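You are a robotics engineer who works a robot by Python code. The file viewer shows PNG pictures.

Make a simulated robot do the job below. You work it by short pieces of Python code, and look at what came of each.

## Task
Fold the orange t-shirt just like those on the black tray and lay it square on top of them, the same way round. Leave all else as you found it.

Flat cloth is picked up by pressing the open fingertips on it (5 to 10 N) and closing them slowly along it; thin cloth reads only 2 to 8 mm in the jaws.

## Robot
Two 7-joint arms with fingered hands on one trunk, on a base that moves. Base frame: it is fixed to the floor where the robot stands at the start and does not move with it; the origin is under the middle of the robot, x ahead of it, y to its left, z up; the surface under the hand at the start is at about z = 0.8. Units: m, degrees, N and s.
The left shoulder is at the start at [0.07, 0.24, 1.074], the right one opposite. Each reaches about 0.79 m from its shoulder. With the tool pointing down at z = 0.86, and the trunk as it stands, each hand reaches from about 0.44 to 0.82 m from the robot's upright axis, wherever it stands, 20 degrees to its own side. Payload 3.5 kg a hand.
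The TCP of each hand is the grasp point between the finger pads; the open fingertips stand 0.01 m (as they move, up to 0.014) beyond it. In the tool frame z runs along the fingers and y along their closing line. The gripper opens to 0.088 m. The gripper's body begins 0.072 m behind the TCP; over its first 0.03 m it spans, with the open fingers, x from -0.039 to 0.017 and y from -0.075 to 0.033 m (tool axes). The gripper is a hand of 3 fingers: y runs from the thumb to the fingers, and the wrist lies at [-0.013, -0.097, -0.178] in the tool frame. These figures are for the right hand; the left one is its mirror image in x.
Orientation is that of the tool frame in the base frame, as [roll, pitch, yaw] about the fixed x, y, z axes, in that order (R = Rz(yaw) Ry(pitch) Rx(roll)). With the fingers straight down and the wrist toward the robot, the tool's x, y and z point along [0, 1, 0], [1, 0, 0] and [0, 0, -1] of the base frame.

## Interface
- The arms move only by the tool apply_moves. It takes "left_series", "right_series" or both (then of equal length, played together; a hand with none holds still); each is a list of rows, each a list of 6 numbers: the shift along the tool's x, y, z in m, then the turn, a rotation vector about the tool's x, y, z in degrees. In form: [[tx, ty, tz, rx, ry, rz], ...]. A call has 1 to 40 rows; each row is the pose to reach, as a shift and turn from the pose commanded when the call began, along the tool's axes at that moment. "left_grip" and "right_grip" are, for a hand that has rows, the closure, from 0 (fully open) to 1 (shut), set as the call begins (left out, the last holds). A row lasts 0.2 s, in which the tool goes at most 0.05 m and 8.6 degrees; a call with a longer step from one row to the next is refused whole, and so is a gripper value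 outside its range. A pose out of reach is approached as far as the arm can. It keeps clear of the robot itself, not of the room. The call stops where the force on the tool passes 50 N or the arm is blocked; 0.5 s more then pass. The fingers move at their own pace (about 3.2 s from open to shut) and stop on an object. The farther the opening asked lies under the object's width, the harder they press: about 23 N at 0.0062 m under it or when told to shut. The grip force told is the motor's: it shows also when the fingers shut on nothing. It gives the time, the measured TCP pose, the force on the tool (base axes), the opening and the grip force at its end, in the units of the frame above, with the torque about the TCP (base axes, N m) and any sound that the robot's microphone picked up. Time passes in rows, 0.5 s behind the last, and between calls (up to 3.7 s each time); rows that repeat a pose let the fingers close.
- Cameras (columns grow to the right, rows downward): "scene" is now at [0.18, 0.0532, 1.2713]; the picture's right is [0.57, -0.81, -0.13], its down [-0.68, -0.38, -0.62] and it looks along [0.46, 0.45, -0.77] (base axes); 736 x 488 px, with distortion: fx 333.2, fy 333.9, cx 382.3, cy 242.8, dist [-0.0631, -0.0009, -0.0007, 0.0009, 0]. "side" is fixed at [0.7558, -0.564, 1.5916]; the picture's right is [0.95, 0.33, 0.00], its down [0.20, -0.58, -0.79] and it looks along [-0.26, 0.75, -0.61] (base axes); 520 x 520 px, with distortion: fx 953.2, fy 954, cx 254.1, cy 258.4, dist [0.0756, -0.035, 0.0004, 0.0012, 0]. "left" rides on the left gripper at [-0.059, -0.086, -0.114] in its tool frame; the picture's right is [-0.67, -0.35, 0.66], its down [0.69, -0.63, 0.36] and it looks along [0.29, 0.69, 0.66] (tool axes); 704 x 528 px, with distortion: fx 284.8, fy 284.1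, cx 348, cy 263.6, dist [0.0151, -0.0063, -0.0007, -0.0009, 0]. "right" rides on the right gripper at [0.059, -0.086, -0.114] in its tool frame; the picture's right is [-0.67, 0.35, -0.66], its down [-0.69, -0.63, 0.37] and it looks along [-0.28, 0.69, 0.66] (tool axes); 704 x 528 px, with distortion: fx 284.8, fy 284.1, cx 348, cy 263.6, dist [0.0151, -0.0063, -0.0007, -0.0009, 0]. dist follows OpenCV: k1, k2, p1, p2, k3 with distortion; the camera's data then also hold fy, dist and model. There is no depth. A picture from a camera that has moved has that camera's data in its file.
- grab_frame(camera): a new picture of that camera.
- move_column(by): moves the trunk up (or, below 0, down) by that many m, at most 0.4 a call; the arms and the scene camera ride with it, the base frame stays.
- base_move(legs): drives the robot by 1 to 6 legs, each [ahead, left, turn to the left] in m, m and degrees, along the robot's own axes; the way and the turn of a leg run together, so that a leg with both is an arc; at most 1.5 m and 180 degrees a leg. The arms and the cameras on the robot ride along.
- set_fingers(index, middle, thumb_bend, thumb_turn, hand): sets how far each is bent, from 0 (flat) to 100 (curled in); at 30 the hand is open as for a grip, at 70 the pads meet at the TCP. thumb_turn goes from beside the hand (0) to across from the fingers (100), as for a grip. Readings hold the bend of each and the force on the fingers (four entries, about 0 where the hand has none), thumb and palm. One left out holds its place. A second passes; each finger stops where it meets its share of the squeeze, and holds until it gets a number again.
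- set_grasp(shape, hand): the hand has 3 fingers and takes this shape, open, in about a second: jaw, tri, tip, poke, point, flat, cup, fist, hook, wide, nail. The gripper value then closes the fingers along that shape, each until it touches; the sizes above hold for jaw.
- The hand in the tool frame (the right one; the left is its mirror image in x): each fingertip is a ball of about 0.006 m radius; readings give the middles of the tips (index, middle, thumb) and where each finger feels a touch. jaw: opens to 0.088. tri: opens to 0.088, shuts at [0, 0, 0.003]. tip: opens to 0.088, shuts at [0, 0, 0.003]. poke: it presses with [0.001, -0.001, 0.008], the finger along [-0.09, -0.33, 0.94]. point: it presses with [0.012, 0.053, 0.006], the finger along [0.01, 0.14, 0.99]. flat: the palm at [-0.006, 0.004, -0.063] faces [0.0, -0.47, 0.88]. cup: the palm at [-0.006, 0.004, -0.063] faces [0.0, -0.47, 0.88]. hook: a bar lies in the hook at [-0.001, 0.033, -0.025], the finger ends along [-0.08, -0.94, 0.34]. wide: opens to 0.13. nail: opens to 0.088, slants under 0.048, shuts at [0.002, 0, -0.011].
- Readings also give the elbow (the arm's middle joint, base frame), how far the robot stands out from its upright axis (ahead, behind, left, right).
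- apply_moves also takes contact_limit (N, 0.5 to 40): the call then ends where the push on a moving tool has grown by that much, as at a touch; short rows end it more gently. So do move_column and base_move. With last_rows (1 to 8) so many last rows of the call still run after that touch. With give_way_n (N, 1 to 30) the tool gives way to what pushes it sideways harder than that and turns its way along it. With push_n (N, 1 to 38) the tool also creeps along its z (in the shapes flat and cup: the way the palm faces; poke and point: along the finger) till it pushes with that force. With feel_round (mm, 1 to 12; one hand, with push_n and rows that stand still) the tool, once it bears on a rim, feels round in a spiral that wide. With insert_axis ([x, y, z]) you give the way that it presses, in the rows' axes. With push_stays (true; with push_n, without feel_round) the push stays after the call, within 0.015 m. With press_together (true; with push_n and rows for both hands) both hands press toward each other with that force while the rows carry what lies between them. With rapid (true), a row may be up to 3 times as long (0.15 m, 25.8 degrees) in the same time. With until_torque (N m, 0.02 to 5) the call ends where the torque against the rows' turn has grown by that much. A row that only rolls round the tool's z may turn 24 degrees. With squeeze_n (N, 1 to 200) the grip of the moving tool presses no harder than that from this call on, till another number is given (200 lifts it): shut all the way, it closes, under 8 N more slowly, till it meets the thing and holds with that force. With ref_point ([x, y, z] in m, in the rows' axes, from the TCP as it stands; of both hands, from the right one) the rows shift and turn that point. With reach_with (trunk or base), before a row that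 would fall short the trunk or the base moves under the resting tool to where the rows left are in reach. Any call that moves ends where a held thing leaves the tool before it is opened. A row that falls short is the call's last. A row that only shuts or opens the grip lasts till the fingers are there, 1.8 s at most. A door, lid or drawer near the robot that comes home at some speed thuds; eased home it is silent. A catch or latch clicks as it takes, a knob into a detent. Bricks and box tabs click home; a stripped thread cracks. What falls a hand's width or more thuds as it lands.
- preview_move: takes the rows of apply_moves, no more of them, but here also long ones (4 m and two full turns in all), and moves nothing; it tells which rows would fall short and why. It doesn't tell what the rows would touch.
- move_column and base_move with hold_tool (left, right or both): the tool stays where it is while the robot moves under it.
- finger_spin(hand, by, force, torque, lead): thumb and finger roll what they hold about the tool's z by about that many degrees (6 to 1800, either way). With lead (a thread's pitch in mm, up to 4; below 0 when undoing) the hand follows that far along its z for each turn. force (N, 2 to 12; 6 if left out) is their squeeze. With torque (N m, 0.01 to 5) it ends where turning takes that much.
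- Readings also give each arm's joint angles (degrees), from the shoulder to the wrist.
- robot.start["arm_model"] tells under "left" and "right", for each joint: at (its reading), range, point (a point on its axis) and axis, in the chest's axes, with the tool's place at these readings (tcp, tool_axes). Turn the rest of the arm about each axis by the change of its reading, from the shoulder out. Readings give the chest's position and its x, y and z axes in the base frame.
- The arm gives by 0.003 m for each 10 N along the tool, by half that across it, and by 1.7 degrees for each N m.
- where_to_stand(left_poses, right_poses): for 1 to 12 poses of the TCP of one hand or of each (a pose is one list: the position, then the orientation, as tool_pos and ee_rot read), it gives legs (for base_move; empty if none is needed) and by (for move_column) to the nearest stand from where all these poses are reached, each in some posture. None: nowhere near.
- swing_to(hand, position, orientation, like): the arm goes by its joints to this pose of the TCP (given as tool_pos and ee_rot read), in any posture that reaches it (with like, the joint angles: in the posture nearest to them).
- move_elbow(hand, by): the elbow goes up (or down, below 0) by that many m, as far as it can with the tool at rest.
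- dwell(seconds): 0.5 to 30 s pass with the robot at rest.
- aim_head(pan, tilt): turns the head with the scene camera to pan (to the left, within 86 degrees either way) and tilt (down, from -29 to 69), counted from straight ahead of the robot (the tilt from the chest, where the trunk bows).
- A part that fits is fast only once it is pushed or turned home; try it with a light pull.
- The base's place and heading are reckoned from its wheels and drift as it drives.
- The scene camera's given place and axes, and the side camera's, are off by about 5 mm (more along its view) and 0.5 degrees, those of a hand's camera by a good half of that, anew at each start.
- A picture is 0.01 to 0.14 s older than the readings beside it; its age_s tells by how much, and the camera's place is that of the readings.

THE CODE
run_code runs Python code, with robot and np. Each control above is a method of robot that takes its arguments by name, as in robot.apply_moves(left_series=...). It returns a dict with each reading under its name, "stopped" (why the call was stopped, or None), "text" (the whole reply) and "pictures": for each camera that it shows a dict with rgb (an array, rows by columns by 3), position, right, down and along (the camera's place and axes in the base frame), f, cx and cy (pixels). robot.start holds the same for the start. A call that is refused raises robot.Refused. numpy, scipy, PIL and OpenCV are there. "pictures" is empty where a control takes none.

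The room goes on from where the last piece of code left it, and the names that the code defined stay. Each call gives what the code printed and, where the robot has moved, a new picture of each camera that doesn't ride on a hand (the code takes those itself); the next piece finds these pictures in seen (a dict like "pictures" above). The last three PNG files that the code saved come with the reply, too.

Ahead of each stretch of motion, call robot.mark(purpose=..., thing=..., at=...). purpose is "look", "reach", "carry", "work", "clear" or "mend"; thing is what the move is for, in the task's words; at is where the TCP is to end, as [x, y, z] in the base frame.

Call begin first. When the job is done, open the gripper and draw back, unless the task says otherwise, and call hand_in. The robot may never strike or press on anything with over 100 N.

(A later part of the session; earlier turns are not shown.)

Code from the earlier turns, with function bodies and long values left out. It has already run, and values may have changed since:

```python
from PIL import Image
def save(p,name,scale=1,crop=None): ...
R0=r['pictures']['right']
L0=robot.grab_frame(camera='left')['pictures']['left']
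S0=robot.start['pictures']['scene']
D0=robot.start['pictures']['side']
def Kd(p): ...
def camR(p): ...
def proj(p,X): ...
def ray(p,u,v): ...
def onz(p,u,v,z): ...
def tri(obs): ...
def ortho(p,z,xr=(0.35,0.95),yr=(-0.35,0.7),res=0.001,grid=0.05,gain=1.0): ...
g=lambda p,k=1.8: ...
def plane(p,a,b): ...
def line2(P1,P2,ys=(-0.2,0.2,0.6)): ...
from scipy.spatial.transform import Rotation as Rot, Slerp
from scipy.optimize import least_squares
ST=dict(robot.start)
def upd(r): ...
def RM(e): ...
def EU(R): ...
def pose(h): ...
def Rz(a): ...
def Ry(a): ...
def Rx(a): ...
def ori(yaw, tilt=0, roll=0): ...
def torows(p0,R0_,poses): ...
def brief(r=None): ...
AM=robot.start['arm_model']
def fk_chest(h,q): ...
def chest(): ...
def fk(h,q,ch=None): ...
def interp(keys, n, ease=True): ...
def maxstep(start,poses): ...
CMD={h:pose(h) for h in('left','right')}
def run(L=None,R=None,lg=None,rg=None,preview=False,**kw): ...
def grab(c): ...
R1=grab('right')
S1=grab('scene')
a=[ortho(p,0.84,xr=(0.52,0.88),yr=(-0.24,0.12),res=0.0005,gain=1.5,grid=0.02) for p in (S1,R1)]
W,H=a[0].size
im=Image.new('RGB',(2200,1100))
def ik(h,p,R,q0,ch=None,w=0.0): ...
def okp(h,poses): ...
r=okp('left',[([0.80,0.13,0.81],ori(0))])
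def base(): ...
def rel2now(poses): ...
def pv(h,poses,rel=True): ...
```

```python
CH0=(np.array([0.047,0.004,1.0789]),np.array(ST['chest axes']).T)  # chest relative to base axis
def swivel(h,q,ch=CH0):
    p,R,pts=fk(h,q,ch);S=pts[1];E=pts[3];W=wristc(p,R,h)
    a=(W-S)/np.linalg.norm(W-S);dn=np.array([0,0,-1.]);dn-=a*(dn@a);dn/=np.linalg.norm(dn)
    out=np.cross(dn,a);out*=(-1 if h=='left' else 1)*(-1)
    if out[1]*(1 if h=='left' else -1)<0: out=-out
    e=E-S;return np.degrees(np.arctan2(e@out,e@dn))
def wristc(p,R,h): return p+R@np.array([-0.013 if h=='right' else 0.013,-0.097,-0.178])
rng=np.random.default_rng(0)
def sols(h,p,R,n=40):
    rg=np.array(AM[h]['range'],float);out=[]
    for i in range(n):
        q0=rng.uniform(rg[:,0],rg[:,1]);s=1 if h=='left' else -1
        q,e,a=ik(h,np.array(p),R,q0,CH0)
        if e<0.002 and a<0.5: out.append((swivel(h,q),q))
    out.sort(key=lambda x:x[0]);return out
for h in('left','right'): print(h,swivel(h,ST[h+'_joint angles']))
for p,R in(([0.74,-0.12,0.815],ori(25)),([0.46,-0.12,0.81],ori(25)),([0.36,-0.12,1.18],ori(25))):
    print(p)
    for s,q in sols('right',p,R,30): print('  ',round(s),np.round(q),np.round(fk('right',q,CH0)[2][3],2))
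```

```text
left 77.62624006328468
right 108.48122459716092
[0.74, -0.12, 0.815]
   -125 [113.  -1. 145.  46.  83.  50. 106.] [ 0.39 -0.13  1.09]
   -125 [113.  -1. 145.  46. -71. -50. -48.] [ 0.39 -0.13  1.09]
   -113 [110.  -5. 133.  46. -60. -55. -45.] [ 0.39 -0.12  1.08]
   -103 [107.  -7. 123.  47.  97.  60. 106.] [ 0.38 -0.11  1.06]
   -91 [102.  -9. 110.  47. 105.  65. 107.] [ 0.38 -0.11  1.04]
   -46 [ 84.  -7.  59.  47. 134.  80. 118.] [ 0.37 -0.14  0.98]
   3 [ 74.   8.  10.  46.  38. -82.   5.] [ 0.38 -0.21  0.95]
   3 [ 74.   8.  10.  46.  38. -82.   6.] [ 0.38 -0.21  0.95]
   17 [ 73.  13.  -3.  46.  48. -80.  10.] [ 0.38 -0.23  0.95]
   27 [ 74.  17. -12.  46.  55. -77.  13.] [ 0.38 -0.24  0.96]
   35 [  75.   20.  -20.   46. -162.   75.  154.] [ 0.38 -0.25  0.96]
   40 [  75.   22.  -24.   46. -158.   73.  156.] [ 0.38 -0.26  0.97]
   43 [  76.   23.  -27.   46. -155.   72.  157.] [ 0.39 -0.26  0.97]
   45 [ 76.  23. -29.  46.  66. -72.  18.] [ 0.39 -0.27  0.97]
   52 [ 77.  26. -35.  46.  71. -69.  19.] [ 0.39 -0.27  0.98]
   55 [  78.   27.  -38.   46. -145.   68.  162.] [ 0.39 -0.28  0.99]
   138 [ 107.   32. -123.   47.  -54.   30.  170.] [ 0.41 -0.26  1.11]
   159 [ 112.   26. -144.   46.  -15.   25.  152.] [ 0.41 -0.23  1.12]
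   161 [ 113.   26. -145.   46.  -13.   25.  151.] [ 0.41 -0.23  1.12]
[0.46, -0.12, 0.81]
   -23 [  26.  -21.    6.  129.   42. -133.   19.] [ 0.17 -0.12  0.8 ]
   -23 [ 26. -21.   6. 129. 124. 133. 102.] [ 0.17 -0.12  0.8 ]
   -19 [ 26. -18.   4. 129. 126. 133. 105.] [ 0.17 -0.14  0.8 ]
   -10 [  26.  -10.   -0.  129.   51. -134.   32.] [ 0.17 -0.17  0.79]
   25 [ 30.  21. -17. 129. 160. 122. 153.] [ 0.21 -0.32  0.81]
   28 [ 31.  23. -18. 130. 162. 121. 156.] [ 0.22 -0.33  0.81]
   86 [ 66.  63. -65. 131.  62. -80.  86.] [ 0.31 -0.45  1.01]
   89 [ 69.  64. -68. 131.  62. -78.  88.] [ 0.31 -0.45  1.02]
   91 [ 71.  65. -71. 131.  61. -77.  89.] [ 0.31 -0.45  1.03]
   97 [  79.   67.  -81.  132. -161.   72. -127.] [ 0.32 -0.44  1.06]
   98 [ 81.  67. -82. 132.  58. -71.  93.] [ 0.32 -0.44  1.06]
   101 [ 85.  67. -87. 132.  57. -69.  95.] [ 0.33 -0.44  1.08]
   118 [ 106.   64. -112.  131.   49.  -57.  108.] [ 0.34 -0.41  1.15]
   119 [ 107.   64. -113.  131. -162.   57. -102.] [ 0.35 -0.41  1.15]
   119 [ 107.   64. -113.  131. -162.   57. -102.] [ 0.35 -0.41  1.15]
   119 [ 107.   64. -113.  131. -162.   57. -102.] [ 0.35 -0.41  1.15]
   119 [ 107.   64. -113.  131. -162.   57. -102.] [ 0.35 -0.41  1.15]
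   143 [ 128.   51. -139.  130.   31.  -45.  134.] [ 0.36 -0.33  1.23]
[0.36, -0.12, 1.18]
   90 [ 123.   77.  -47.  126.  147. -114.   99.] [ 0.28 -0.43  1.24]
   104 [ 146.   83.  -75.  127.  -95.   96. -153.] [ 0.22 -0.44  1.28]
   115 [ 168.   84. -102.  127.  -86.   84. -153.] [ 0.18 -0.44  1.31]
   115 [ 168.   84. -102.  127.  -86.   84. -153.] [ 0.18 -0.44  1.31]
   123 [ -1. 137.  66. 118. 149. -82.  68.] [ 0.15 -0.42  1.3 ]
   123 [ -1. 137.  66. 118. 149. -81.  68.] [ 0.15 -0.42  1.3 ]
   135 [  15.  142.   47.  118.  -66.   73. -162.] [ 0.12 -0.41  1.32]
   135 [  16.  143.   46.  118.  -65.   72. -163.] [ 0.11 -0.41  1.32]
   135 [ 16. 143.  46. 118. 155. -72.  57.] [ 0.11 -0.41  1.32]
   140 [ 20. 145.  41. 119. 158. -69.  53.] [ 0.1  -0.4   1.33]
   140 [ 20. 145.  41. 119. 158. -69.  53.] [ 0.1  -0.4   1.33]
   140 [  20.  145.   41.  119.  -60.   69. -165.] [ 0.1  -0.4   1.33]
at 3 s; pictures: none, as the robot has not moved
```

```python
def fkq(h,q,ch=CH0):
    m=AMF[h];R=np.eye(3);t=np.zeros(3);pts=np.zeros((7,3))
    for i in range(7):
        p=m['p'][i];pts[i]=R@p+t
        th=np.radians(q[i]-m['at'][i]);K=m['K'][i];Ri=np.eye(3)+np.sin(th)*K+(1-np.cos(th))*m['K2'][i]
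        t=t+R@(p-Ri@p);R=R@Ri
    c,C=ch
    return C@(R@m['tcp']+t)+c,C@R@m['T'],pts@C.T+c
AMF={}
for h in AM:
    m=AM[h];Ks=[]
    for a in m['axis']:
        a=np.array(a)/np.linalg.norm(a);Ks.append(np.array([[0,-a[2],a[1]],[a[2],0,-a[0]],[-a[1],a[0],0]]))
    u,s,vt=np.linalg.svd(np.array(m['tool_axes']).T)
    AMF[h]=dict(p=np.array(m['point']),at=m['at'],K=Ks,K2=[k@k for k in Ks],tcp=np.array(m['tcp']),T=u@vt)
fk=lambda h,q,ch=None: fkq(h,q,ch or chest())
def iks(h,p,R,sw,q0,ch=CH0):
    def f(q):
        a,B,pts=fkq(h,q,ch);E=B@R.T
        return np.r_[(a-p)*100,(E-np.eye(3)).ravel()*10,((swivel(h,q,ch)-sw+180)%360-180)*0.1]
    s=least_squares(f,q0,max_nfev=25,method='lm');q=(s.x+180)%360-180
    return q,np.linalg.norm(s.fun)
seeds={('right','A'):[70,50,-60,100,-140,75,-150],('right','B'):[70,50,-60,100,60,-75,60],('left','A'):[70,50,60,100,140,-75,150],('left','B'):[70,50,60,100,-60,75,-60]}
def scan(h,p,R,ch=CH0):
    rg=np.array(AM[h]['range'],float);o=''
    for br in 'AB':
        q=np.array(seeds[(h,br)],float);o+=' | '+br
        for sw in(40,60,80,100,120):
            qq,e=iks(h,np.array(p),R,sw,q,ch)
            if e>0.2: o+='    --     ';continue
            q=qq;mg=np.minimum(q-rg[:,0],rg[:,1]-q);j=mg.argmin()
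            o+=' %4d,%4d%s'%(q[4],q[6],'*' if mg[j]<3 else ' ')
    return o
for h,s in(('right',-1),('left',1)):
    print(h)
    for x,y,z in((0.42,0.05,0.81),(0.46,0.12,0.81),(0.36,0.12,1.18),(0.72,0.12,0.815),(0.65,-0.05,0.82)):
        for yw in(0,30,60,90):
            print((x,y,z),yw,scan(h,[x,s*y,z],ori(-s*yw)))
```

```text
right
(0.42, 0.05, 0.81) 0  | A  124,-179*  147,-151   168,-123* -174, -98* -162, -76* | B   70, 126    76, 137    76, 144    74, 150    71, 156 
(0.42, 0.05, 0.81) 30  | A  163, 174*  177,-161* -172,-139* -166,-117* -165, -94* | B   64,  75    64,  86    62,  95    57, 107    49, 120 
(0.42, 0.05, 0.81) 60  | A -167, 149* -153, 170* -144,-170* -141,-150  -148,-124  | B   79,  36    77,  41    73,  46    64,  55    49,  73 
(0.42, 0.05, 0.81) 90  | A -148, 116  -129, 132  -114, 143  -100, 150   -81, 151  | B  102,   7   101,   3   101,  -1   102,  -6   110, -17 
(0.46, 0.12, 0.81) 0  | A  143,-177*  161,-153*  176,-128* -171,-106* -163, -84* | B   63, 102    67, 113    68, 122    66, 131    61, 141 
(0.46, 0.12, 0.81) 30  | A  176, 166* -169,-171* -160,-150  -157,-129  -160,-105  | B   68,  58    68,  66    64,  75    58,  86    46, 101 
(0.46, 0.12, 0.81) 60  | A -157, 136  -141, 154  -130, 170* -122,-174* -123,-153  | B   88,  22    87,  23    84,  25    80,  28    68,  38 
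(0.46, 0.12, 0.81) 90  | A -144, 101  -123, 115  -104, 123   -86, 125   -59, 116  | B  111,  -2   111,  -9   113, -17   120, -27   136, -46 
(0.36, 0.12, 1.18) 0  | A    --         --         --      -125,-142  -101,-131  | B    --         --         --       156, 138   145, 115 
(0.36, 0.12, 1.18) 30  | A    --      -149, 172* -115,-164   -94,-158   -76,-159* | B    --       169, 132*  149, 100   143,  80   145,  61*
(0.36, 0.12, 1.18) 60  | A -142, 148  -110, 166   -89, 170*  -70, 166   -49, 155* | B  171, 102*  154,  71   151,  51   155,  32   165,  10*
(0.36, 0.12, 1.18) 90  | A -118, 131   -93, 138   -73, 136   -55, 127   -36, 112* | B  173,  62*  165,  37*  167,  17*  174,  -3* -173, -24*
(0.72, 0.12, 0.815) 0  | A  176,-173* -167,-161* -150,-149  -134,-138  -117,-129  | B   47,  56    58,  64    68,  69    78,  73    87,  75 
(0.72, 0.12, 0.815) 30  | A -157, 151  -139, 161  -121, 169* -102, 174*  -79, 175* | B   66,  15    77,  18    89,  20   101,  19   118,  13 
(0.72, 0.12, 0.815) 60  | A -134, 103  -113, 106   -91, 107   -68, 106   -45, 102  | B   91, -30   108, -31   126, -34   145, -39   166, -45*
(0.72, 0.12, 0.815) 90  | A    --         --         --         --         --      | B    --         --         --         --         --     
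(0.65, -0.05, 0.82) 0  | A  162,-160*  179,-147* -162,-135* -145,-123  -127,-113  | B   43,  80    55,  88    67,  94    76,  98    86, 100 
(0.65, -0.05, 0.82) 30  | A -173, 173* -157,-174* -141,-162  -126,-151  -109,-143  | B   55,  42    65,  48    73,  53    82,  56    91,  57 
(0.65, -0.05, 0.82) 60  | A -148, 134  -129, 143  -109, 149   -88, 151   -62, 147  | B   77,   0    89,   1   101,   0   116,  -3   137, -13 
(0.65, -0.05, 0.82) 90  | A -118,  81   -94,  81   -68,  81   -58,  80   -42,  79  | B  116, -49   136, -51   162, -54*  167, -54* -178, -56*
left
(0.42, 0.05, 0.81) 0  | A -126, 108* -117, 121* -111, 130* -109, 137* -108, 144* | B  -39,-163*  -21,-142*   -3,-121*   11,-100*   24, -81*
(0.42, 0.05, 0.81) 30  | A -124,  64* -121,  74* -120,  85* -122,  95* -127, 109* | B -124,  64* -121,  74* -120,  85* -122,  95* -127, 109*
(0.42, 0.05, 0.81) 60  | A -105,  24* -103,  28* -103,  33* -106,  39* -115,  51* | B   17, 147*   32, 164*   43,-179*   51,-162*   51,-141*
(0.42, 0.05, 0.81) 90  | A  -81,  -6*  -77,  -9*  -71, -14*  -62, -23*  -43, -41* | B  -81,  -6*  -77,  -9*  -71, -14*  -62, -23*  -43, -41*
(0.46, 0.12, 0.81) 0  | A  -26,-168*  -11,-148*    3,-128*   15,-108*   24, -89* | B -128,  89* -121, 101* -117, 111* -116, 120* -117, 129*
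(0.46, 0.12, 0.81) 30  | A -122,  38* -118,  47* -116,  56* -116,  65* -119,  77* | B  179, 167* -169,-172* -159,-152* -153,-132* -151,-110*
(0.46, 0.12, 0.81) 60  | A  -95,   9*  -92,  10*  -89,  11*  -86,  10*  -81,   6* | B   83,  13*   84,  16*   84,  18*   84,  20*   84,  23*
(0.46, 0.12, 0.81) 90  | A  -72, -16*  -67, -21*  -59, -29*  -48, -40*  -27, -59* | B  -72, -16*  -67, -21*  -59, -29*  -48, -40*  -27, -59*
(0.36, 0.12, 1.18) 0  | A    --         --         --       156, 140   145, 116  | B    --         --         --        46,-161*   73,-151*
(0.36, 0.12, 1.18) 30  | A    --       171, 135*  149, 102   143,  82   144,  63* | B    --       171, 135*  149, 102   143,  82   144,  63*
(0.36, 0.12, 1.18) 60  | A  171, 103*  154,  73   151,  53   154,  33   164,  11* | B -144, 147  -111, 167   -90, 171*  -71, 168   -50, 156*
(0.36, 0.12, 1.18) 90  | A  172,  63*  164,  38*  166,  17*  173,  -2* -173, -23* | B -119, 131   -94, 138   -74, 137   -55, 128   -36, 113*
(0.72, 0.12, 0.815) 0  | A   46,  57    58,  64    68,  70    78,  74    87,  75  | B  176,-173* -167,-161* -150,-149  -134,-138  -117,-129 
(0.72, 0.12, 0.815) 30  | A   66,  15    77,  19    88,  20   101,  19   118,  13  | B -157, 152  -139, 161  -121, 169* -102, 175*  -79, 175*
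(0.72, 0.12, 0.815) 60  | A   91, -30   108, -31   126, -34   145, -38   166, -44* | B -134, 103  -113, 106   -91, 107   -68, 106   -45, 103 
(0.72, 0.12, 0.815) 90  | A    --         --         --         --         --      | B    --         --         --         --         --     
(0.65, -0.05, 0.82) 0  | A  162,-159*  179,-147* -162,-135* -145,-123  -127,-113  | B  162,-159*  179,-147* -162,-135* -145,-123  -127,-113 
(0.65, -0.05, 0.82) 30  | A -173, 173* -157,-173* -141,-162  -126,-151  -109,-143  | B -173, 173* -157,-173* -141,-162  -126,-151  -109,-143 
(0.65, -0.05, 0.82) 60  | A   77,   0    89,   1   101,   0   116,  -3   137, -13  | B -148, 134  -129, 143  -109, 149   -88, 151   -62, 147 
(0.65, -0.05, 0.82) 90  | A    --         --         --         --         --      | B    --         --         --         --         --
at 3 s; pictures: none, as the robot has not moved
```

```python
TH=4.9
def uv(p): # table frame: u inward from the front edge, v along
    p=np.asarray(p,float);return (p[...,0]-0.421+0.0857*p[...,1])*np.cos(np.radians(TH))
SH=dict(u=0.28,z0=1.13,z1=1.165)
def spheres(h,q,ch=None):
    p,R,pts=fk(h,q,ch);s=1 if h=='right' else -1;W=wristc(p,R,h);o=[]
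    for a in np.linspace(0,1,6): o.append((pts[3]*(1-a)+W*a,0.062))
    K=p+R@np.array([-0.01*s,0.0,-0.09])
    for a in np.linspace(0,1,4): o.append((K*(1-a)+W*a,0.038+0.02*a))
    o.append((p+R@np.array([0.059*s,-0.086,-0.114]),0.03))
    o.append((p+R@np.array([0,0.045,-0.04]),0.02))
    return o
def clear(h,q,ch=None):
    best=9;bt=9
    for c,r in spheres(h,q,ch):
        du=max(SH['u']-uv(c),0);dz=max(SH['z0']-c[2],c[2]-SH['z1'],0)
        best=min(best,np.hypot(du,dz)-r)
        bt=min(bt,np.hypot(max(-uv(c),0),max(c[2]-0.8,0))-r)
    return round(best,3),round(bt,3)
tp,tR=rel2now([([0.47,-0.15,0.91],ori(35))])[0]
qR,e=iks('right',tp,tR,88,np.array([70,50,-60,120,60,-75,60.]),chest());print(qR,e)
q0=np.array(ST['right_joint angles'])
for a in np.linspace(0,1,11):
    q=q0*(1-a)+qR*a;p,R,pts=fk('right',q);print(np.round(p,3),np.round(R[:,2],2),clear('right',q))
```

```text
[ 72.0451  75.6886 -52.3579 131.5896  87.8272 -74.8872  63.2828] 0.0003124946954043103
[ 0.547 -0.242  0.944] [ 0.  0. -1.] (np.float64(0.163), np.float64(0.164))
[ 0.512 -0.16   0.946] [-0.16  0.49 -0.86] (np.float64(0.187), np.float64(0.149))
[ 0.488 -0.093  0.98 ] [-0.22  0.85 -0.48] (np.float64(0.205), np.float64(0.154))
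[ 0.484 -0.053  1.031] [-0.07  1.   -0.01] (np.float64(0.19), np.float64(0.174))
[ 0.503 -0.043  1.077] [0.24 0.9  0.35] (np.float64(0.173), np.float64(0.201))
[ 0.535 -0.056  1.099] [0.63 0.64 0.45] (np.float64(0.176), np.float64(0.225))
[ 0.564 -0.083  1.089] [0.91 0.33 0.24] (np.float64(0.181), np.float64(0.214))
[ 0.576 -0.111  1.051] [ 0.98  0.08 -0.16] (np.float64(0.169), np.float64(0.182))
[ 0.563 -0.133  0.998] [ 0.8  -0.05 -0.59] (np.float64(0.174), np.float64(0.171))
[ 0.523 -0.147  0.947] [ 0.44 -0.06 -0.9 ] (np.float64(0.205), np.float64(0.173))
[ 0.464 -0.154  0.91 ] [ 0. -0. -1.] (np.float64(0.24), np.float64(0.13))
at 3 s; pictures: none, as the robot has not moved
```

```python
def sync():
    for h in('left','right'): CMD[h]=pose(h)
robot.mark(purpose='reach',thing='orange t-shirt, right shoulder',at=[0.52,0.19,0.91])
r=upd(robot.swing_to(hand='right',position=list(map(float,tp)),orientation=list(map(float,EU(tR))),like=list(map(float,qR))));brief(r)
if not r['stopped']:
    r=upd(robot.base_move(legs=[[0.063,0.301,5.0]]));brief(r)
    r=upd(robot.aim_head(pan=0,tilt=33));brief(r)
sync()
S2=grab('scene');R2=grab('right');L2=grab('left');D2=grab('side')
save(g(S2,1.3),'s.png',2);save(g(R2,1.5),'r.png',1.5);save(g(L2,1.5),'l.png',1.5)
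```

```text
t 7.0 stopped None base [-0.0057, -0.0032, -0.1] chest [0.0411, 0.0006, 1.0789]
  left [0.3861, 0.4071, 0.9419] [-179.9, 0.1, 90.0] F [-0.4, -0.1, -1.3] gap 0.0876 gf 0.1 elb [0.037, 0.539, 1.046] q [-21.3, 79.1, 47.7, 133.5, 101.1, -86.8, 57.3]
  right [0.4644, -0.1535, 0.9098] [-179.8, 0.1, 124.8] F [0.5, -1.0, 0.4] gap 0.0879 gf 0.1 elb [0.275, -0.482, 1.078] q [72.4, 76.2, -52.4, 132.1, 88.1, -74.9, 63.6]
t 9.7 stopped None base [0.05, 0.304, 4.8] chest [0.091, 0.3077, 1.0789]
  left [0.4004, 0.7421, 0.942] [-179.9, 0.1, 94.8] F [-0.9, -0.1, 0.9] gap 0.0876 gf 0.1 elb [0.041, 0.844, 1.046] q [-21.3, 79.1, 47.8, 133.5, 101.1, -86.8, 57.3]
  right [0.5258, 0.1899, 0.9098] [-180.0, 0.0, 129.7] F [1.7, -3.8, 0.3] gap 0.0879 gf 0.1 elb [0.364, -0.154, 1.078] q [72.2, 76.4, -52.3, 132.1, 88.0, -74.6, 63.4]
t 11.1 stopped None base [0.05, 0.3038, 4.8] chest [0.091, 0.3078, 1.0789]
  left [0.4004, 0.7421, 0.9419] [-179.9, 0.1, 94.8] F [-1.0, -0.1, 0.8] gap 0.0876 gf 0.0 elb [0.041, 0.844, 1.046] q [-21.3, 79.1, 47.7, 133.5, 101.1, -86.8, 57.3]
  right [0.5258, 0.1898, 0.9097] [-179.9, 0.0, 129.7] F [1.4, -3.9, 0.7] gap 0.0879 gf 0.0 elb [0.364, -0.154, 1.078] q [72.2, 76.4, -52.3, 132.1, 88.0, -74.5, 63.3]
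at 11 s; pictures: scene, side, s.png, r.png, l.png
```

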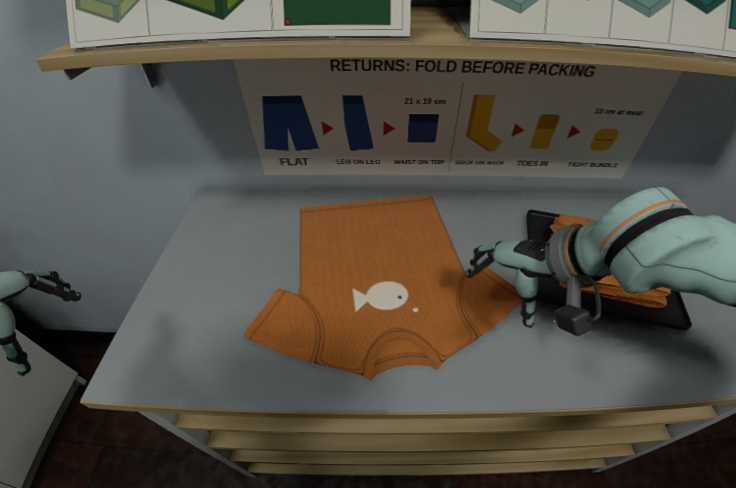

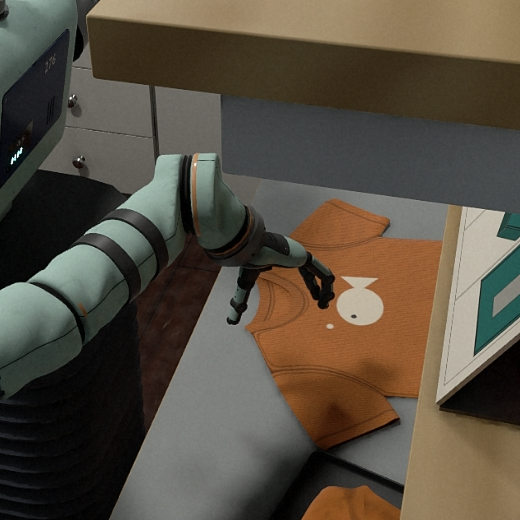

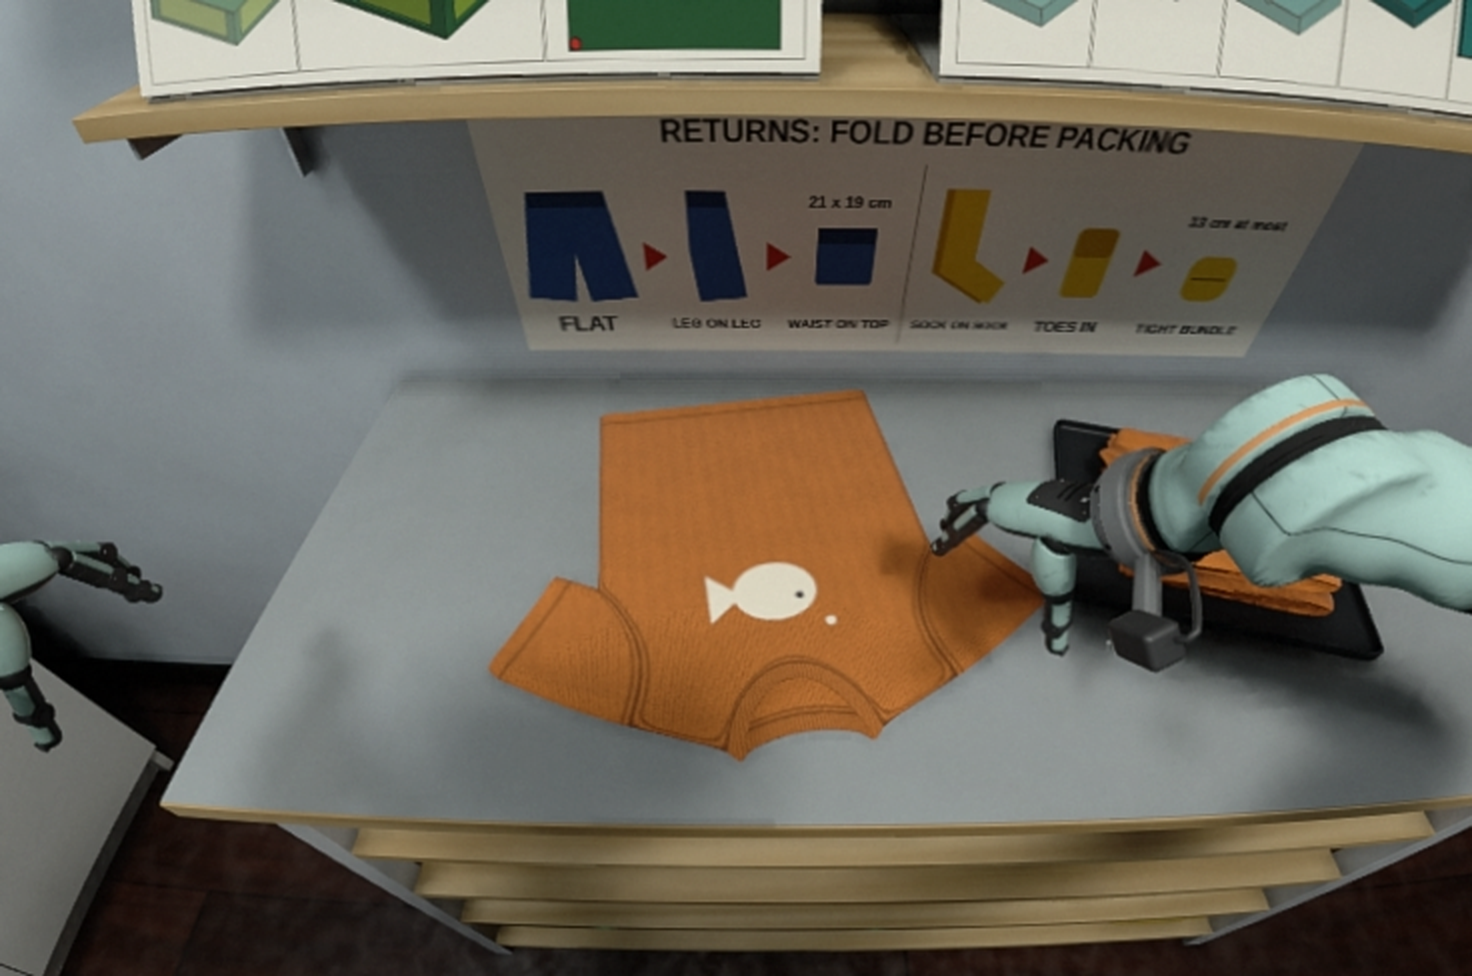

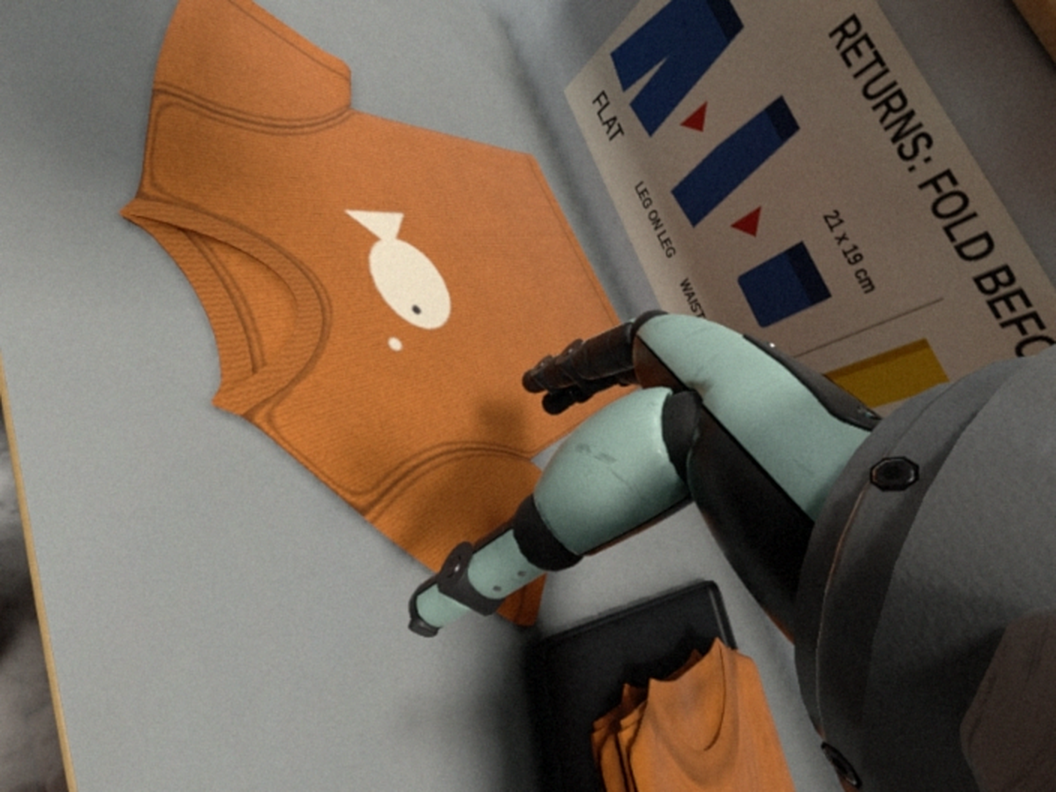

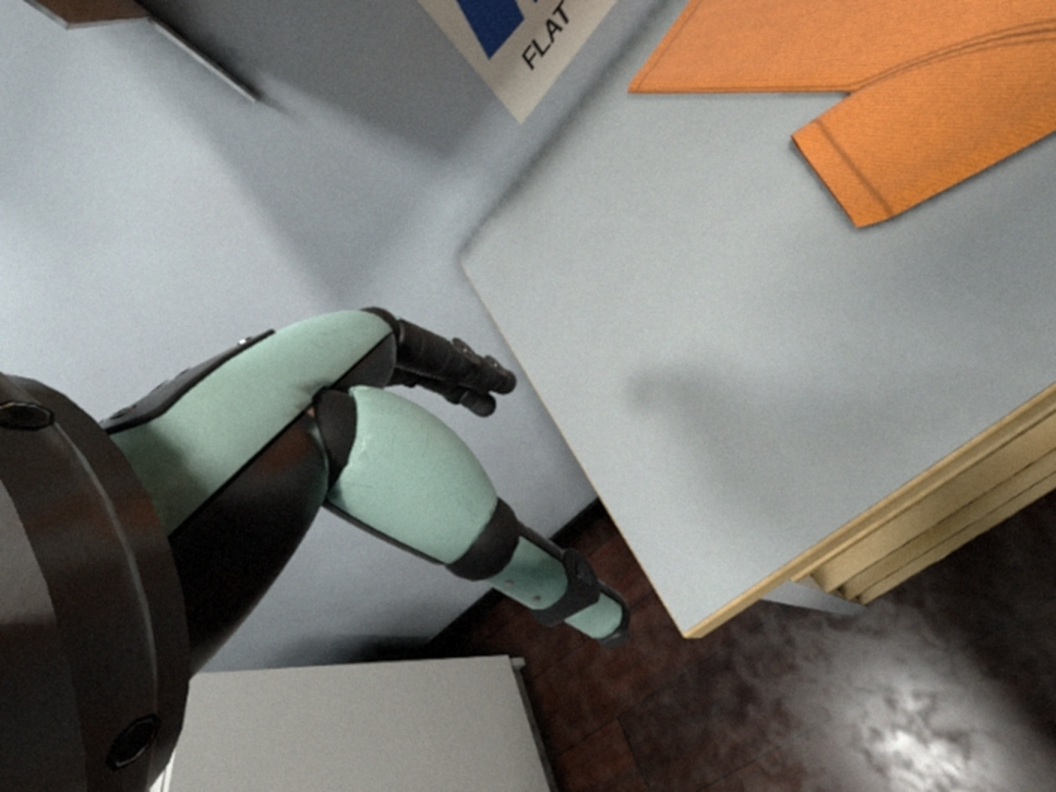

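```python
OBS=[('scene',0,S1,2,dict(eye=(841,404),bub=(853,429),t1=(780,373),t2=(763,404),hL=(774,245),hR=(1009,268),sLt=(608,387),sLl=(676,343),sRt=(1067,470),sRl=(1020,396),cL=(726,492),cR=(834,515),FL=(408,405),pBL=(741,183),seye=(1332,475),sbub=(1287,473),scf=(1204,366),scn=(1163,426))),
('scene',1,S2,2,dict(eye=(800,595),bub=(831,620),t1=(705,576),t2=(711,624),hL=(601,416),hR=(863,391),sLt=(489,668),sLl=(556,577),cL=(741,761),cR=(879,739),FL=(160,803),pBL=(529,349),pBR=(1245,357))),
('right',1,R2,1.5,dict(eye=(416,310),bub=(395,344),t1=(404,213),t2=(344,209),hL=(533,155),sLl=(350,68),cL=(120,213),cR=(213,404),pBL=(564,90),scf=(718,640),scn=(650,679))),
('left',1,L2,1.5,dict(hL=(629,92),sLl=(792,136),sLt=(857,227),pBL=(520,123),FL=(684,637))),
('right',0,R0,1.5,dict(eye=(155,126),bub=(160,163),t1=(70,29),t2=(15,48),hR=(406,124),sRt=(384,318),sRl=(373,235),cR=(67,252),pBR=(818,241),scf=(511,284.5),scn=(468,315))),
('left',0,L0,1.5,dict(eye=(620,268),bub=(662,252),t1=(546,333),t2=(579,353),hR=(538,136),sRt=(834,21),sRl=(695,87),cR=(804,277),cL=(701,414))),
('side',0,D0,2,dict(eye=(707,633),bub=(660,653),t1=(756,556),t2=(681,553),cL=(503,552),cR=(490,655),sLt=(668,398),sLl=(779,438),sRt=(646,900),sRl=(800,838))),
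('right',0,R1,2,dict(pBR=(731,266),seye=(397,265),sbub=(305,213),scf=(324,23),scn=(108,5)))]
names=sorted({k for o in OBS for k in o[4]});cams=['scene','side','left','right']
def corr(p,c6,dr=None):
    q=dict(p);M=camR(p);M2=Rot.from_rotvec(c6[3:]).as_matrix()@M;pos=np.array(p['position'])+M.T@c6[:3]
    if dr is not None:
        Z=Rot.from_rotvec([0,0,dr[2]]).as_matrix();b=np.array([0.05,0.304,0]);pos=b+Z@(pos-b)+[dr[0],dr[1],0];M2=M2@Z.T
    q['position']=pos;q['right'],q['down'],q['along']=M2;return q
X0=np.array([tri([(o[2],(o[4][n][0])/o[3]-0.5,(o[4][n][1])/o[3]-0.5) for o in OBS if n in o[4]])[0] for n in names])
def res(x):
    C=x[:24].reshape(4,6);dr=x[24:27];X=x[27:].reshape(-1,3);r=[]
    for c,st,p,sc,d in OBS:
        q=corr(p,C[cams.index(c)],dr if st==0 else None)   # put the start's pictures in the present odometry frame
        r.append((proj(q,X[[names.index(n) for n in d]])-(np.array(list(d.values()))/sc-0.5)).ravel()/0.7)
    for i,k in enumerate((1,1,0.55,0.55)): r.append(C[i,:3]/(0.004*k));r.append(C[i,3:]/np.radians(0.4*k))
    r.append(dr/[0.005,0.005,0.008]);return np.concatenate(r)
s=least_squares(res,np.r_[np.zeros(27),X0.ravel()],loss='soft_l1',x_scale=0.01)
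CAL=dict(zip(cams,s.x[:24].reshape(4,6)));DR=s.x[24:27];PT=dict(zip(names,s.x[27:].reshape(-1,3)))
print('rms',np.sqrt(np.mean(s.fun**2)),DR)
for c in cams: print(c,CAL[c][:3]*1000,np.degrees(CAL[c][3:]))
for n in names: print(n,PT[n],round(float(uv(PT[n])),3))
def grab(c): 
    p=robot.grab_frame(camera=c)['pictures'][c];return corr(p,CAL[c],DR if c=='side' else None)
S2c=corr(S2,CAL['scene']);D0c=corr(D0,CAL['side'],DR);R0c=corr(R0,CAL['right'],DR);R2c=corr(R2,CAL['right']);L2c=corr(L2,CAL['left']);R1c=corr(R1,CAL['right'],DR);S1c=corr(S1,CAL['scene'],DR)
print('shelf low');line2(plane(S2c,(83/2,142/2),(1400/2,146/2)),plane(R0c,(762/1.5,0),(963/1.5,372/1.5)))
print('shelf top');line2(plane(S2c,(73/2,120/2),(1400/2,119/2)),plane(D0c,(448,206),(402,520)))
print('table edge',[onz(S2c,u/2,v/2,0.8) for u,v in((160,803),(700,826),(1450,800))],'back',[onz(S2c,u/2,v/2,0.8) for u,v in((398,380),(900,379))])
ortho(R2c,0.805,xr=(0.38,0.70),yr=(0.10,0.55),res=0.0004,gain=1.4,grid=0.02).save('o.png')
```

```text
rms 13.609258269036324 [-0.0012  0.0017 -0.0036]
scene [-4.6274 -1.7622 -0.1191] [-0.1339 -0.2606  0.0953]
side [-0.3192  1.1465 -0.4731] [ 0.3053 -0.199   0.1118]
left [ 1.2908 -0.457   2.1003] [ 0.1808 -0.0989  0.111 ]
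right [ 1.3791  2.0477 -2.5029] [ 0.0861  0.1678 -0.1022]
FL [0.3591 0.7751 0.7975] 0.005
bub [0.5617 0.2942 0.8024] 0.165
cL [0.438  0.3575 0.8005] 0.047
cR [0.463  0.2596 0.7999] 0.064
eye [0.5848 0.3219 0.8022] 0.191
hL [0.8056 0.5536 0.7998] 0.43
hR [0.8775 0.2632 0.7986] 0.477
pBL [0.8711 0.6498 0.8387] 0.504
pBR [ 0.9388 -0.1902  0.8388] 0.5
sLl [0.5829 0.5372 0.8046] 0.207
sLt [0.4944 0.566  0.8009] 0.121
sRl [0.6745 0.1701 0.8046] 0.267
sRt [0.6054 0.1024 0.8011] 0.192
sbub [ 0.6516 -0.0515  0.8375] 0.225
scf [0.7528 0.0322 0.8361] 0.333
scn [0.6632 0.0468 0.8322] 0.245
seye [ 0.6699 -0.0833  0.8349] 0.241
t1 [0.5969 0.4052 0.8025] 0.21
t2 [0.5495 0.3933 0.8024] 0.162
shelf low
[ 0.724 -0.2    1.15 ]
[0.696 0.2   1.15 ]
[0.668 0.6   1.15 ]
shelf top
[ 0.722 -0.2    1.167]
[0.688 0.2   1.168]
[0.654 0.6   1.169]
table edge [array([0.3579, 0.7713, 0.8   ]), array([0.3909, 0.3795, 0.8   ]), array([ 0.4352, -0.1696,  0.8   ])] back [array([0.8501, 0.8168, 0.8   ]), array([0.9022, 0.2167, 0.8   ])]
at 11 s; pictures: o.png
```

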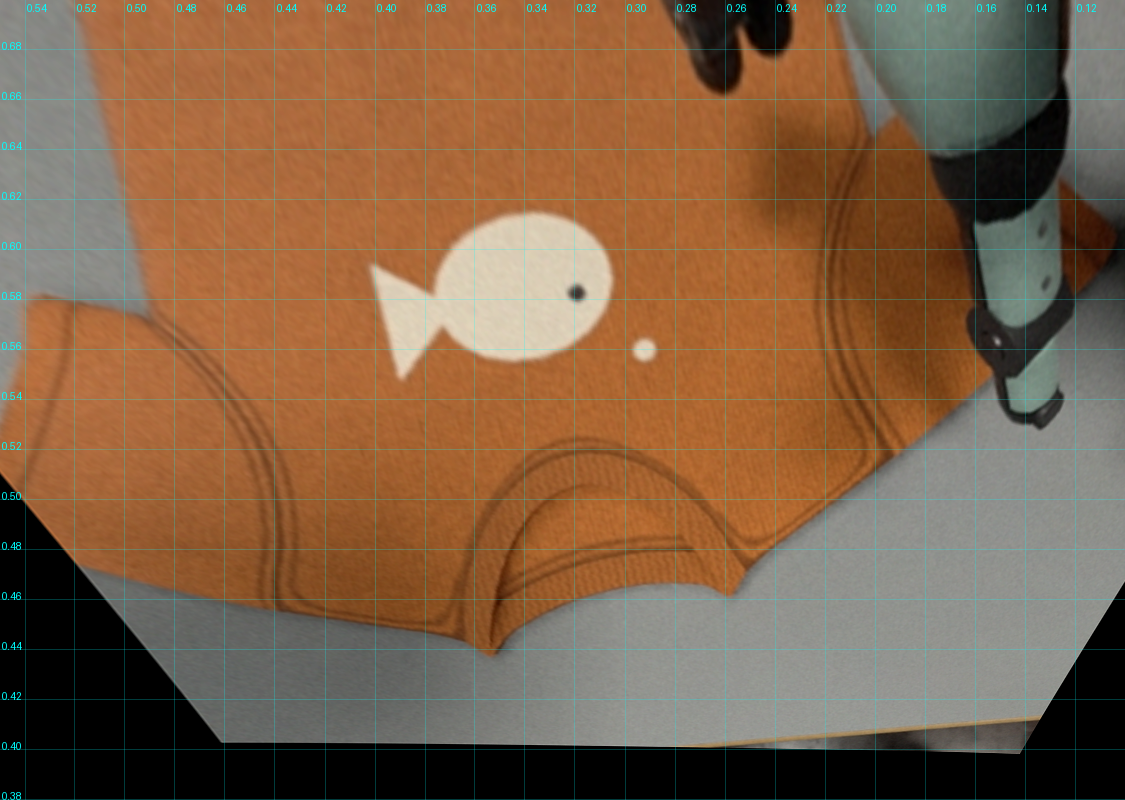

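```python
OBS[4][4].pop('pBR')
s=least_squares(res,s.x,loss='soft_l1',x_scale=0.01)
CAL=dict(zip(cams,s.x[:24].reshape(4,6)));DR=s.x[24:27];PT=dict(zip(names,s.x[27:].reshape(-1,3)))
print('rms',np.sqrt(np.mean(s.fun**2)),np.abs(s.fun).max(),DR)
for c in cams: print(c,CAL[c][:3]*1000,np.degrees(CAL[c][3:]))
print({n:np.round(PT[n],3).tolist() for n in names})
SH=dict(u=0.275,z0=1.145,z1=1.45)
ZT=0.798
ax=(PT['hL']+PT['hR']-PT['cL']-PT['cR'])[:2]/2;LEN=np.linalg.norm(ax);ax/=LEN;lat=np.array([-ax[1],ax[0]]);O=(PT['cL']+PT['cR'])[:2]/2
print('len',LEN,'head',np.degrees(np.arctan2(ax[1],ax[0])),{n:np.round([(PT[n][:2]-O)@ax,(PT[n][:2]-O)@lat],3).tolist() for n in('hL','hR','sLt','sRt','sLl','sRl','cL','cR','eye')})
def dirv(a): return np.array([np.cos(np.radians(a)),np.sin(np.radians(a)),0])
eL=np.array([0.453,0.421,0]);eR=np.array([0.504,0.213,0])   # points on the shoulder edges
yL,yR=-15,40
gL=eL+0.020*dirv(-10);gR=eR+0.020*dirv(38);print(gL,gR,np.linalg.norm(gL-gR))
tp=gL+[0,0,0.87];qL,e=iks('left',tp,ori(yL),88,np.array([70,60,-60,125,70,-75,70.]),chest());print(qL,e)
q0=np.array(ST['left_joint angles'])
for a in np.linspace(0,1,6):
    q=q0*(1-a)+qL*a;p,R,pts=fk('left',q);print(np.round(p,3),np.round(R[:,2],2),clear('left',q))
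```

```text
rms 0.5357047483127908 2.0476414792084694 [-0.0011  0.0015 -0.0029]
scene [-4.1794 -1.8753 -0.2058] [-0.132  -0.2381  0.076 ]
side [-0.4942  1.0249 -0.3162] [ 0.3094 -0.201   0.1123]
left [ 1.3883 -0.5542  1.8825] [ 0.152  -0.0967  0.117 ]
right [ 1.2446  2.1868 -2.6412] [ 0.051   0.1052 -0.0791]
{'FL': [0.359, 0.775, 0.798], 'bub': [0.562, 0.294, 0.803], 'cL': [0.438, 0.357, 0.801], 'cR': [0.463, 0.259, 0.8], 'eye': [0.585, 0.322, 0.803], 'hL': [0.805, 0.553, 0.8], 'hR': [0.877, 0.263, 0.799], 'pBL': [0.871, 0.649, 0.839], 'pBR': [0.937, -0.19, 0.839], 'sLl': [0.583, 0.537, 0.805], 'sLt': [0.494, 0.566, 0.801], 'sRl': [0.675, 0.17, 0.805], 'sRt': [0.605, 0.102, 0.801], 'sbub': [0.652, -0.051, 0.838], 'scf': [0.753, 0.032, 0.836], 'scn': [0.663, 0.047, 0.832], 'seye': [0.67, -0.083, 0.835], 't1': [0.597, 0.405, 0.803], 't2': [0.549, 0.393, 0.803]}
len 0.40306303332809207 head 14.350251601222947 {'hL': [0.404, 0.149], 'hR': [0.402, -0.149], 'sLt': [0.106, 0.238], 'sRt': [0.099, -0.238], 'sLl': [0.185, 0.189], 'sRl': [0.183, -0.189], 'cL': [0.0, 0.05], 'cR': [-0.0, -0.05], 'eye': [0.133, -0.02]}
[0.4727 0.4175 0.    ] [0.5198 0.2253 0.    ] 0.1978918222747655
[ 81.5695  57.8288 -68.8477 136.7264  75.8355 -97.5218 108.7815] 0.0006556846873786541
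[0.398 0.74  0.945] [ 0. -0. -1.] (np.float64(0.221), np.float64(0.165))
[0.43  0.685 0.908] [-0.01 -0.15 -0.99] (np.float64(0.217), np.float64(0.126))
[0.46  0.608 0.887] [-0.04 -0.24 -0.97] (np.float64(0.209), np.float64(0.103))
[0.476 0.524 0.879] [-0.07 -0.24 -0.97] (np.float64(0.202), np.float64(0.095))
[0.477 0.455 0.875] [-0.07 -0.16 -0.98] (np.float64(0.206), np.float64(0.093))
[0.473 0.418 0.87 ] [ 0.  0. -1.] (np.float64(0.22), np.float64(0.09))
at 11 s; pictures: none, as the robot has not moved
```

```python
yL,yR=-20,38
gL=eL+0.023*dirv(-12);gR=eR+0.023*dirv(38)
tp=gL+[0,0,0.88];qL,e=iks('left',tp,ori(yL),88,qL,chest())
robot.mark(purpose='reach',thing='orange t-shirt, both shoulders',at=list(map(float,gL+[0,0,0.815])))
r=upd(robot.swing_to(hand='left',position=list(map(float,tp)),orientation=list(map(float,EU(ori(yL)))),like=list(map(float,qL))));brief(r);sync()
if not r['stopped']:
    PL=interp([CMD['left'],(gL+[0,0,0.826],ori(yL))],8);PR=interp([CMD['right'],(gR+[0,0,0.826],ori(yR))],8)
    r=run(PL,PR,lg=0.55,rg=0.55)
print(ST['left_fingertips'],ST['right_fingertips'],ST['left_bend'])
def snap(tag='',gain=1.5):
    global Sx,Lx,Rx_,Dx
    Sx=grab('scene');Lx=grab('left');Rx_=grab('right');Dx=grab('side')
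    im=Image.new('RGB',(1408,528))
    im.paste(Image.fromarray(g(Lx,gain).astype(np.uint8)),(0,0));im.paste(Image.fromarray(g(Rx_,gain).astype(np.uint8)),(704,0))
    im.resize((1760,660),Image.LANCZOS).save('hands.png')
snap()
```

```text
t 14.4 stopped None base [0.05, 0.3038, 4.7] chest [0.0923, 0.3069, 1.0785]
  left [0.4757, 0.4158, 0.8799] [-179.9, 0.4, 69.9] F [-1.2, 0.1, -1.8] gap 0.0876 gf 0.1 elb [0.355, 0.748, 1.061] q [82.2, 59.5, -66.8, 136.8, 77.5, -93.0, 101.2]
  right [0.5259, 0.1889, 0.9096] [-180.0, -0.1, 129.7] F [0.8, -3.5, 1.1] gap 0.0879 gf 0.2 elb [0.363, -0.155, 1.079] q [72.3, 76.5, -52.2, 132.4, 88.1, -74.6, 63.5]
t 16.3 stopped None base [0.05, 0.3038, 4.8] chest [0.0925, 0.3072, 1.0785]
  left [0.4756, 0.417, 0.8259] [180.0, -0.3, 69.9] F [-0.2, -1.3, -0.3] gap 0.04 gf 0.0 elb [0.3491, 0.746, 1.021] q [74.6, 56.6, -70.4, 134.7, 65.7, -91.0, 100.0]
  right [0.5226, 0.2277, 0.8261] [-180.0, 0.0, 128.2] F [1.6, -3.3, 2.9] gap 0.0398 gf 0.1 elb [0.386, -0.122, 1.011] q [65.1, 63.5, -59.0, 129.5, 68.7, -76.7, 72.2]
[[-0.0054, 0.0255, 0.0034], [0.0092, 0.0247, 0.0033], [0.0001, -0.0254, 0.0025]] [[0.0047, 0.0262, 0.0037], [-0.0088, 0.0267, 0.0022], [0.0005, -0.0262, 0.0019]] [52.0, 53.0, 50.0, 100.0]
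at 16 s; pictures: scene, side, hands.png
```

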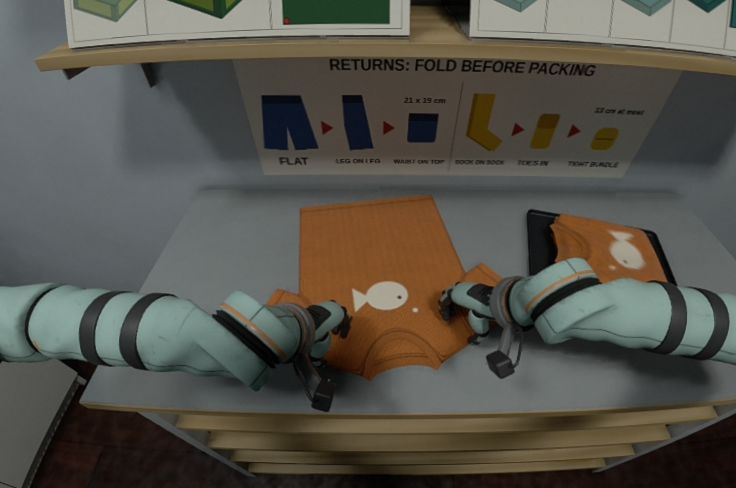

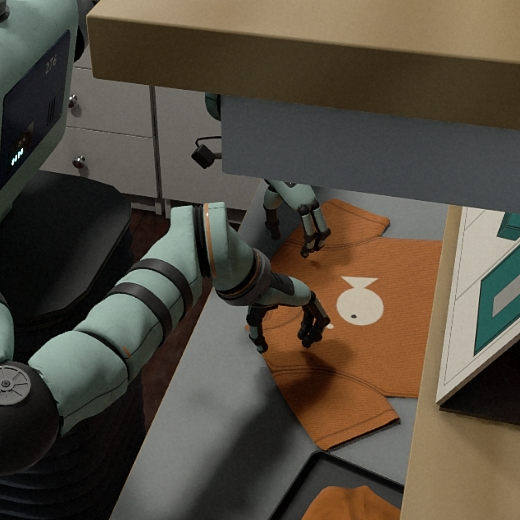

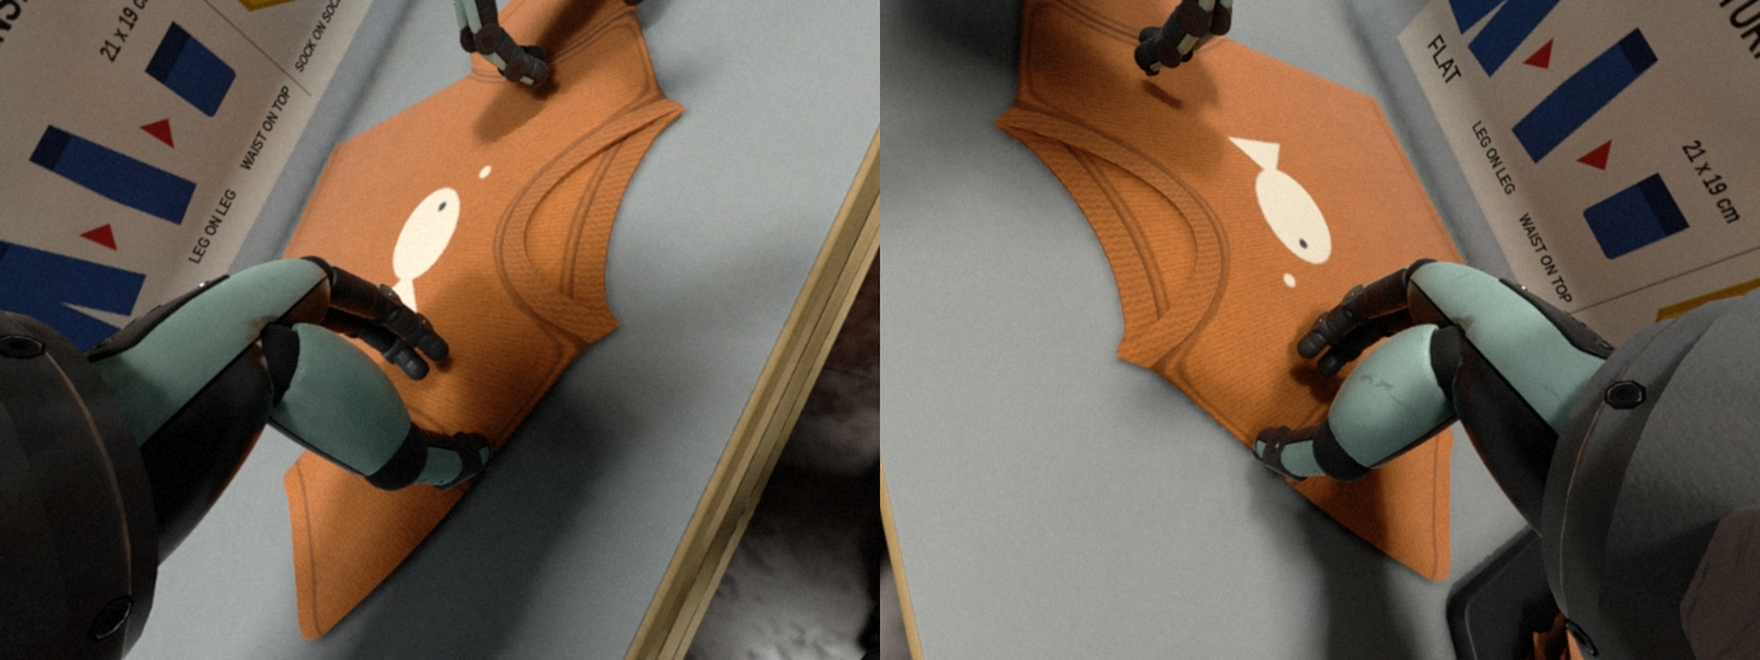

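```python
def fing():
    for h in('left','right'): print('   ',h,'ff',ST[h+'_finger forces'],'tips',ST[h+'_fingertips'])
robot.mark(purpose='reach',thing='orange t-shirt, both shoulders',at=list(map(float,gL+[0,0,0.807])))
PL=interp([CMD['left'],(gL+[0,0,0.814],ori(yL))],2);PR=interp([CMD['right'],(gR+[0,0,0.814],ori(yR))],2)
r=run(PL+[PL[-1]]*5,PR+[PR[-1]]*5,push_n=7);fing()
print(r['text'][-700:])
```

```text
t 18.1 stopped None base [0.05, 0.3038, 4.8] chest [0.0913, 0.3071, 1.0786]
  left [0.4758, 0.4172, 0.8113] [179.5, -0.3, 69.9] F [-1.3, -0.2, 6.6] gap 0.0393 gf 0.0 elb [0.346, 0.746, 1.009] q [72.2, 55.8, -71.2, 133.7, 61.8, -89.7, 99.3]
  right [0.5217, 0.2278, 0.8108] [179.9, 0.0, 128.2] F [0.1, -1.6, 2.6] gap 0.04 gf 0.1 elb [0.383, -0.122, 1.001] q [63.0, 62.5, -59.7, 128.5, 65.6, -75.3, 71.4]
    left ff [0.0, 0.0, 0.0, 0.0, 0.0, 0.1] tips [[-0.0054, 0.0255, 0.0034], [0.0092, 0.0247, 0.0033], [0.0001, -0.0254, 0.0025]]
    right ff [0.0, 0.0, 0.1, 0.0, 0.1, 0.0] tips [[0.0047, 0.0262, 0.0037], [-0.0088, 0.0267, 0.0022], [0.0005, -0.0262, 0.0019]]
ight_bend: [52.0, 52.0, 50.0, 100.0]
right_finger forces: [0.0, 0.0, 0.1, 0.0, 0.1, 0.0]
right_fingertips: [[0.0047, 0.0262, 0.0037], [-0.0088, 0.0267, 0.0022], [0.0005, -0.0262, 0.0019]]
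right_joint angles: [63.0, 62.5, -59.7, 128.5, 65.6, -75.3, 71.4]
right_elbow: [0.383, -0.122, 1.001]
left joints allow a turn about the tool's z of: [310.0, -40.0]
right joints allow a turn about the tool's z of: [60.0, -290.0]
trunk travel left (down, up): [-0.161, 0.294]
robot x, y, heading: [0.05, 0.3038, 4.8]
stands out: [0.52, 0.25, 0.48, 0.52]
chest position: [0.0913, 0.3071, 1.0786]
chest axes: [[0.97, 0.0824, -0.2289], [-0.0846, 0.9964, 0.0001], [0.2281, 0.0192, 0.9735]]
head pan, tilt: [0.0, 33.0]
at 18 s; pictures: scene, side
```

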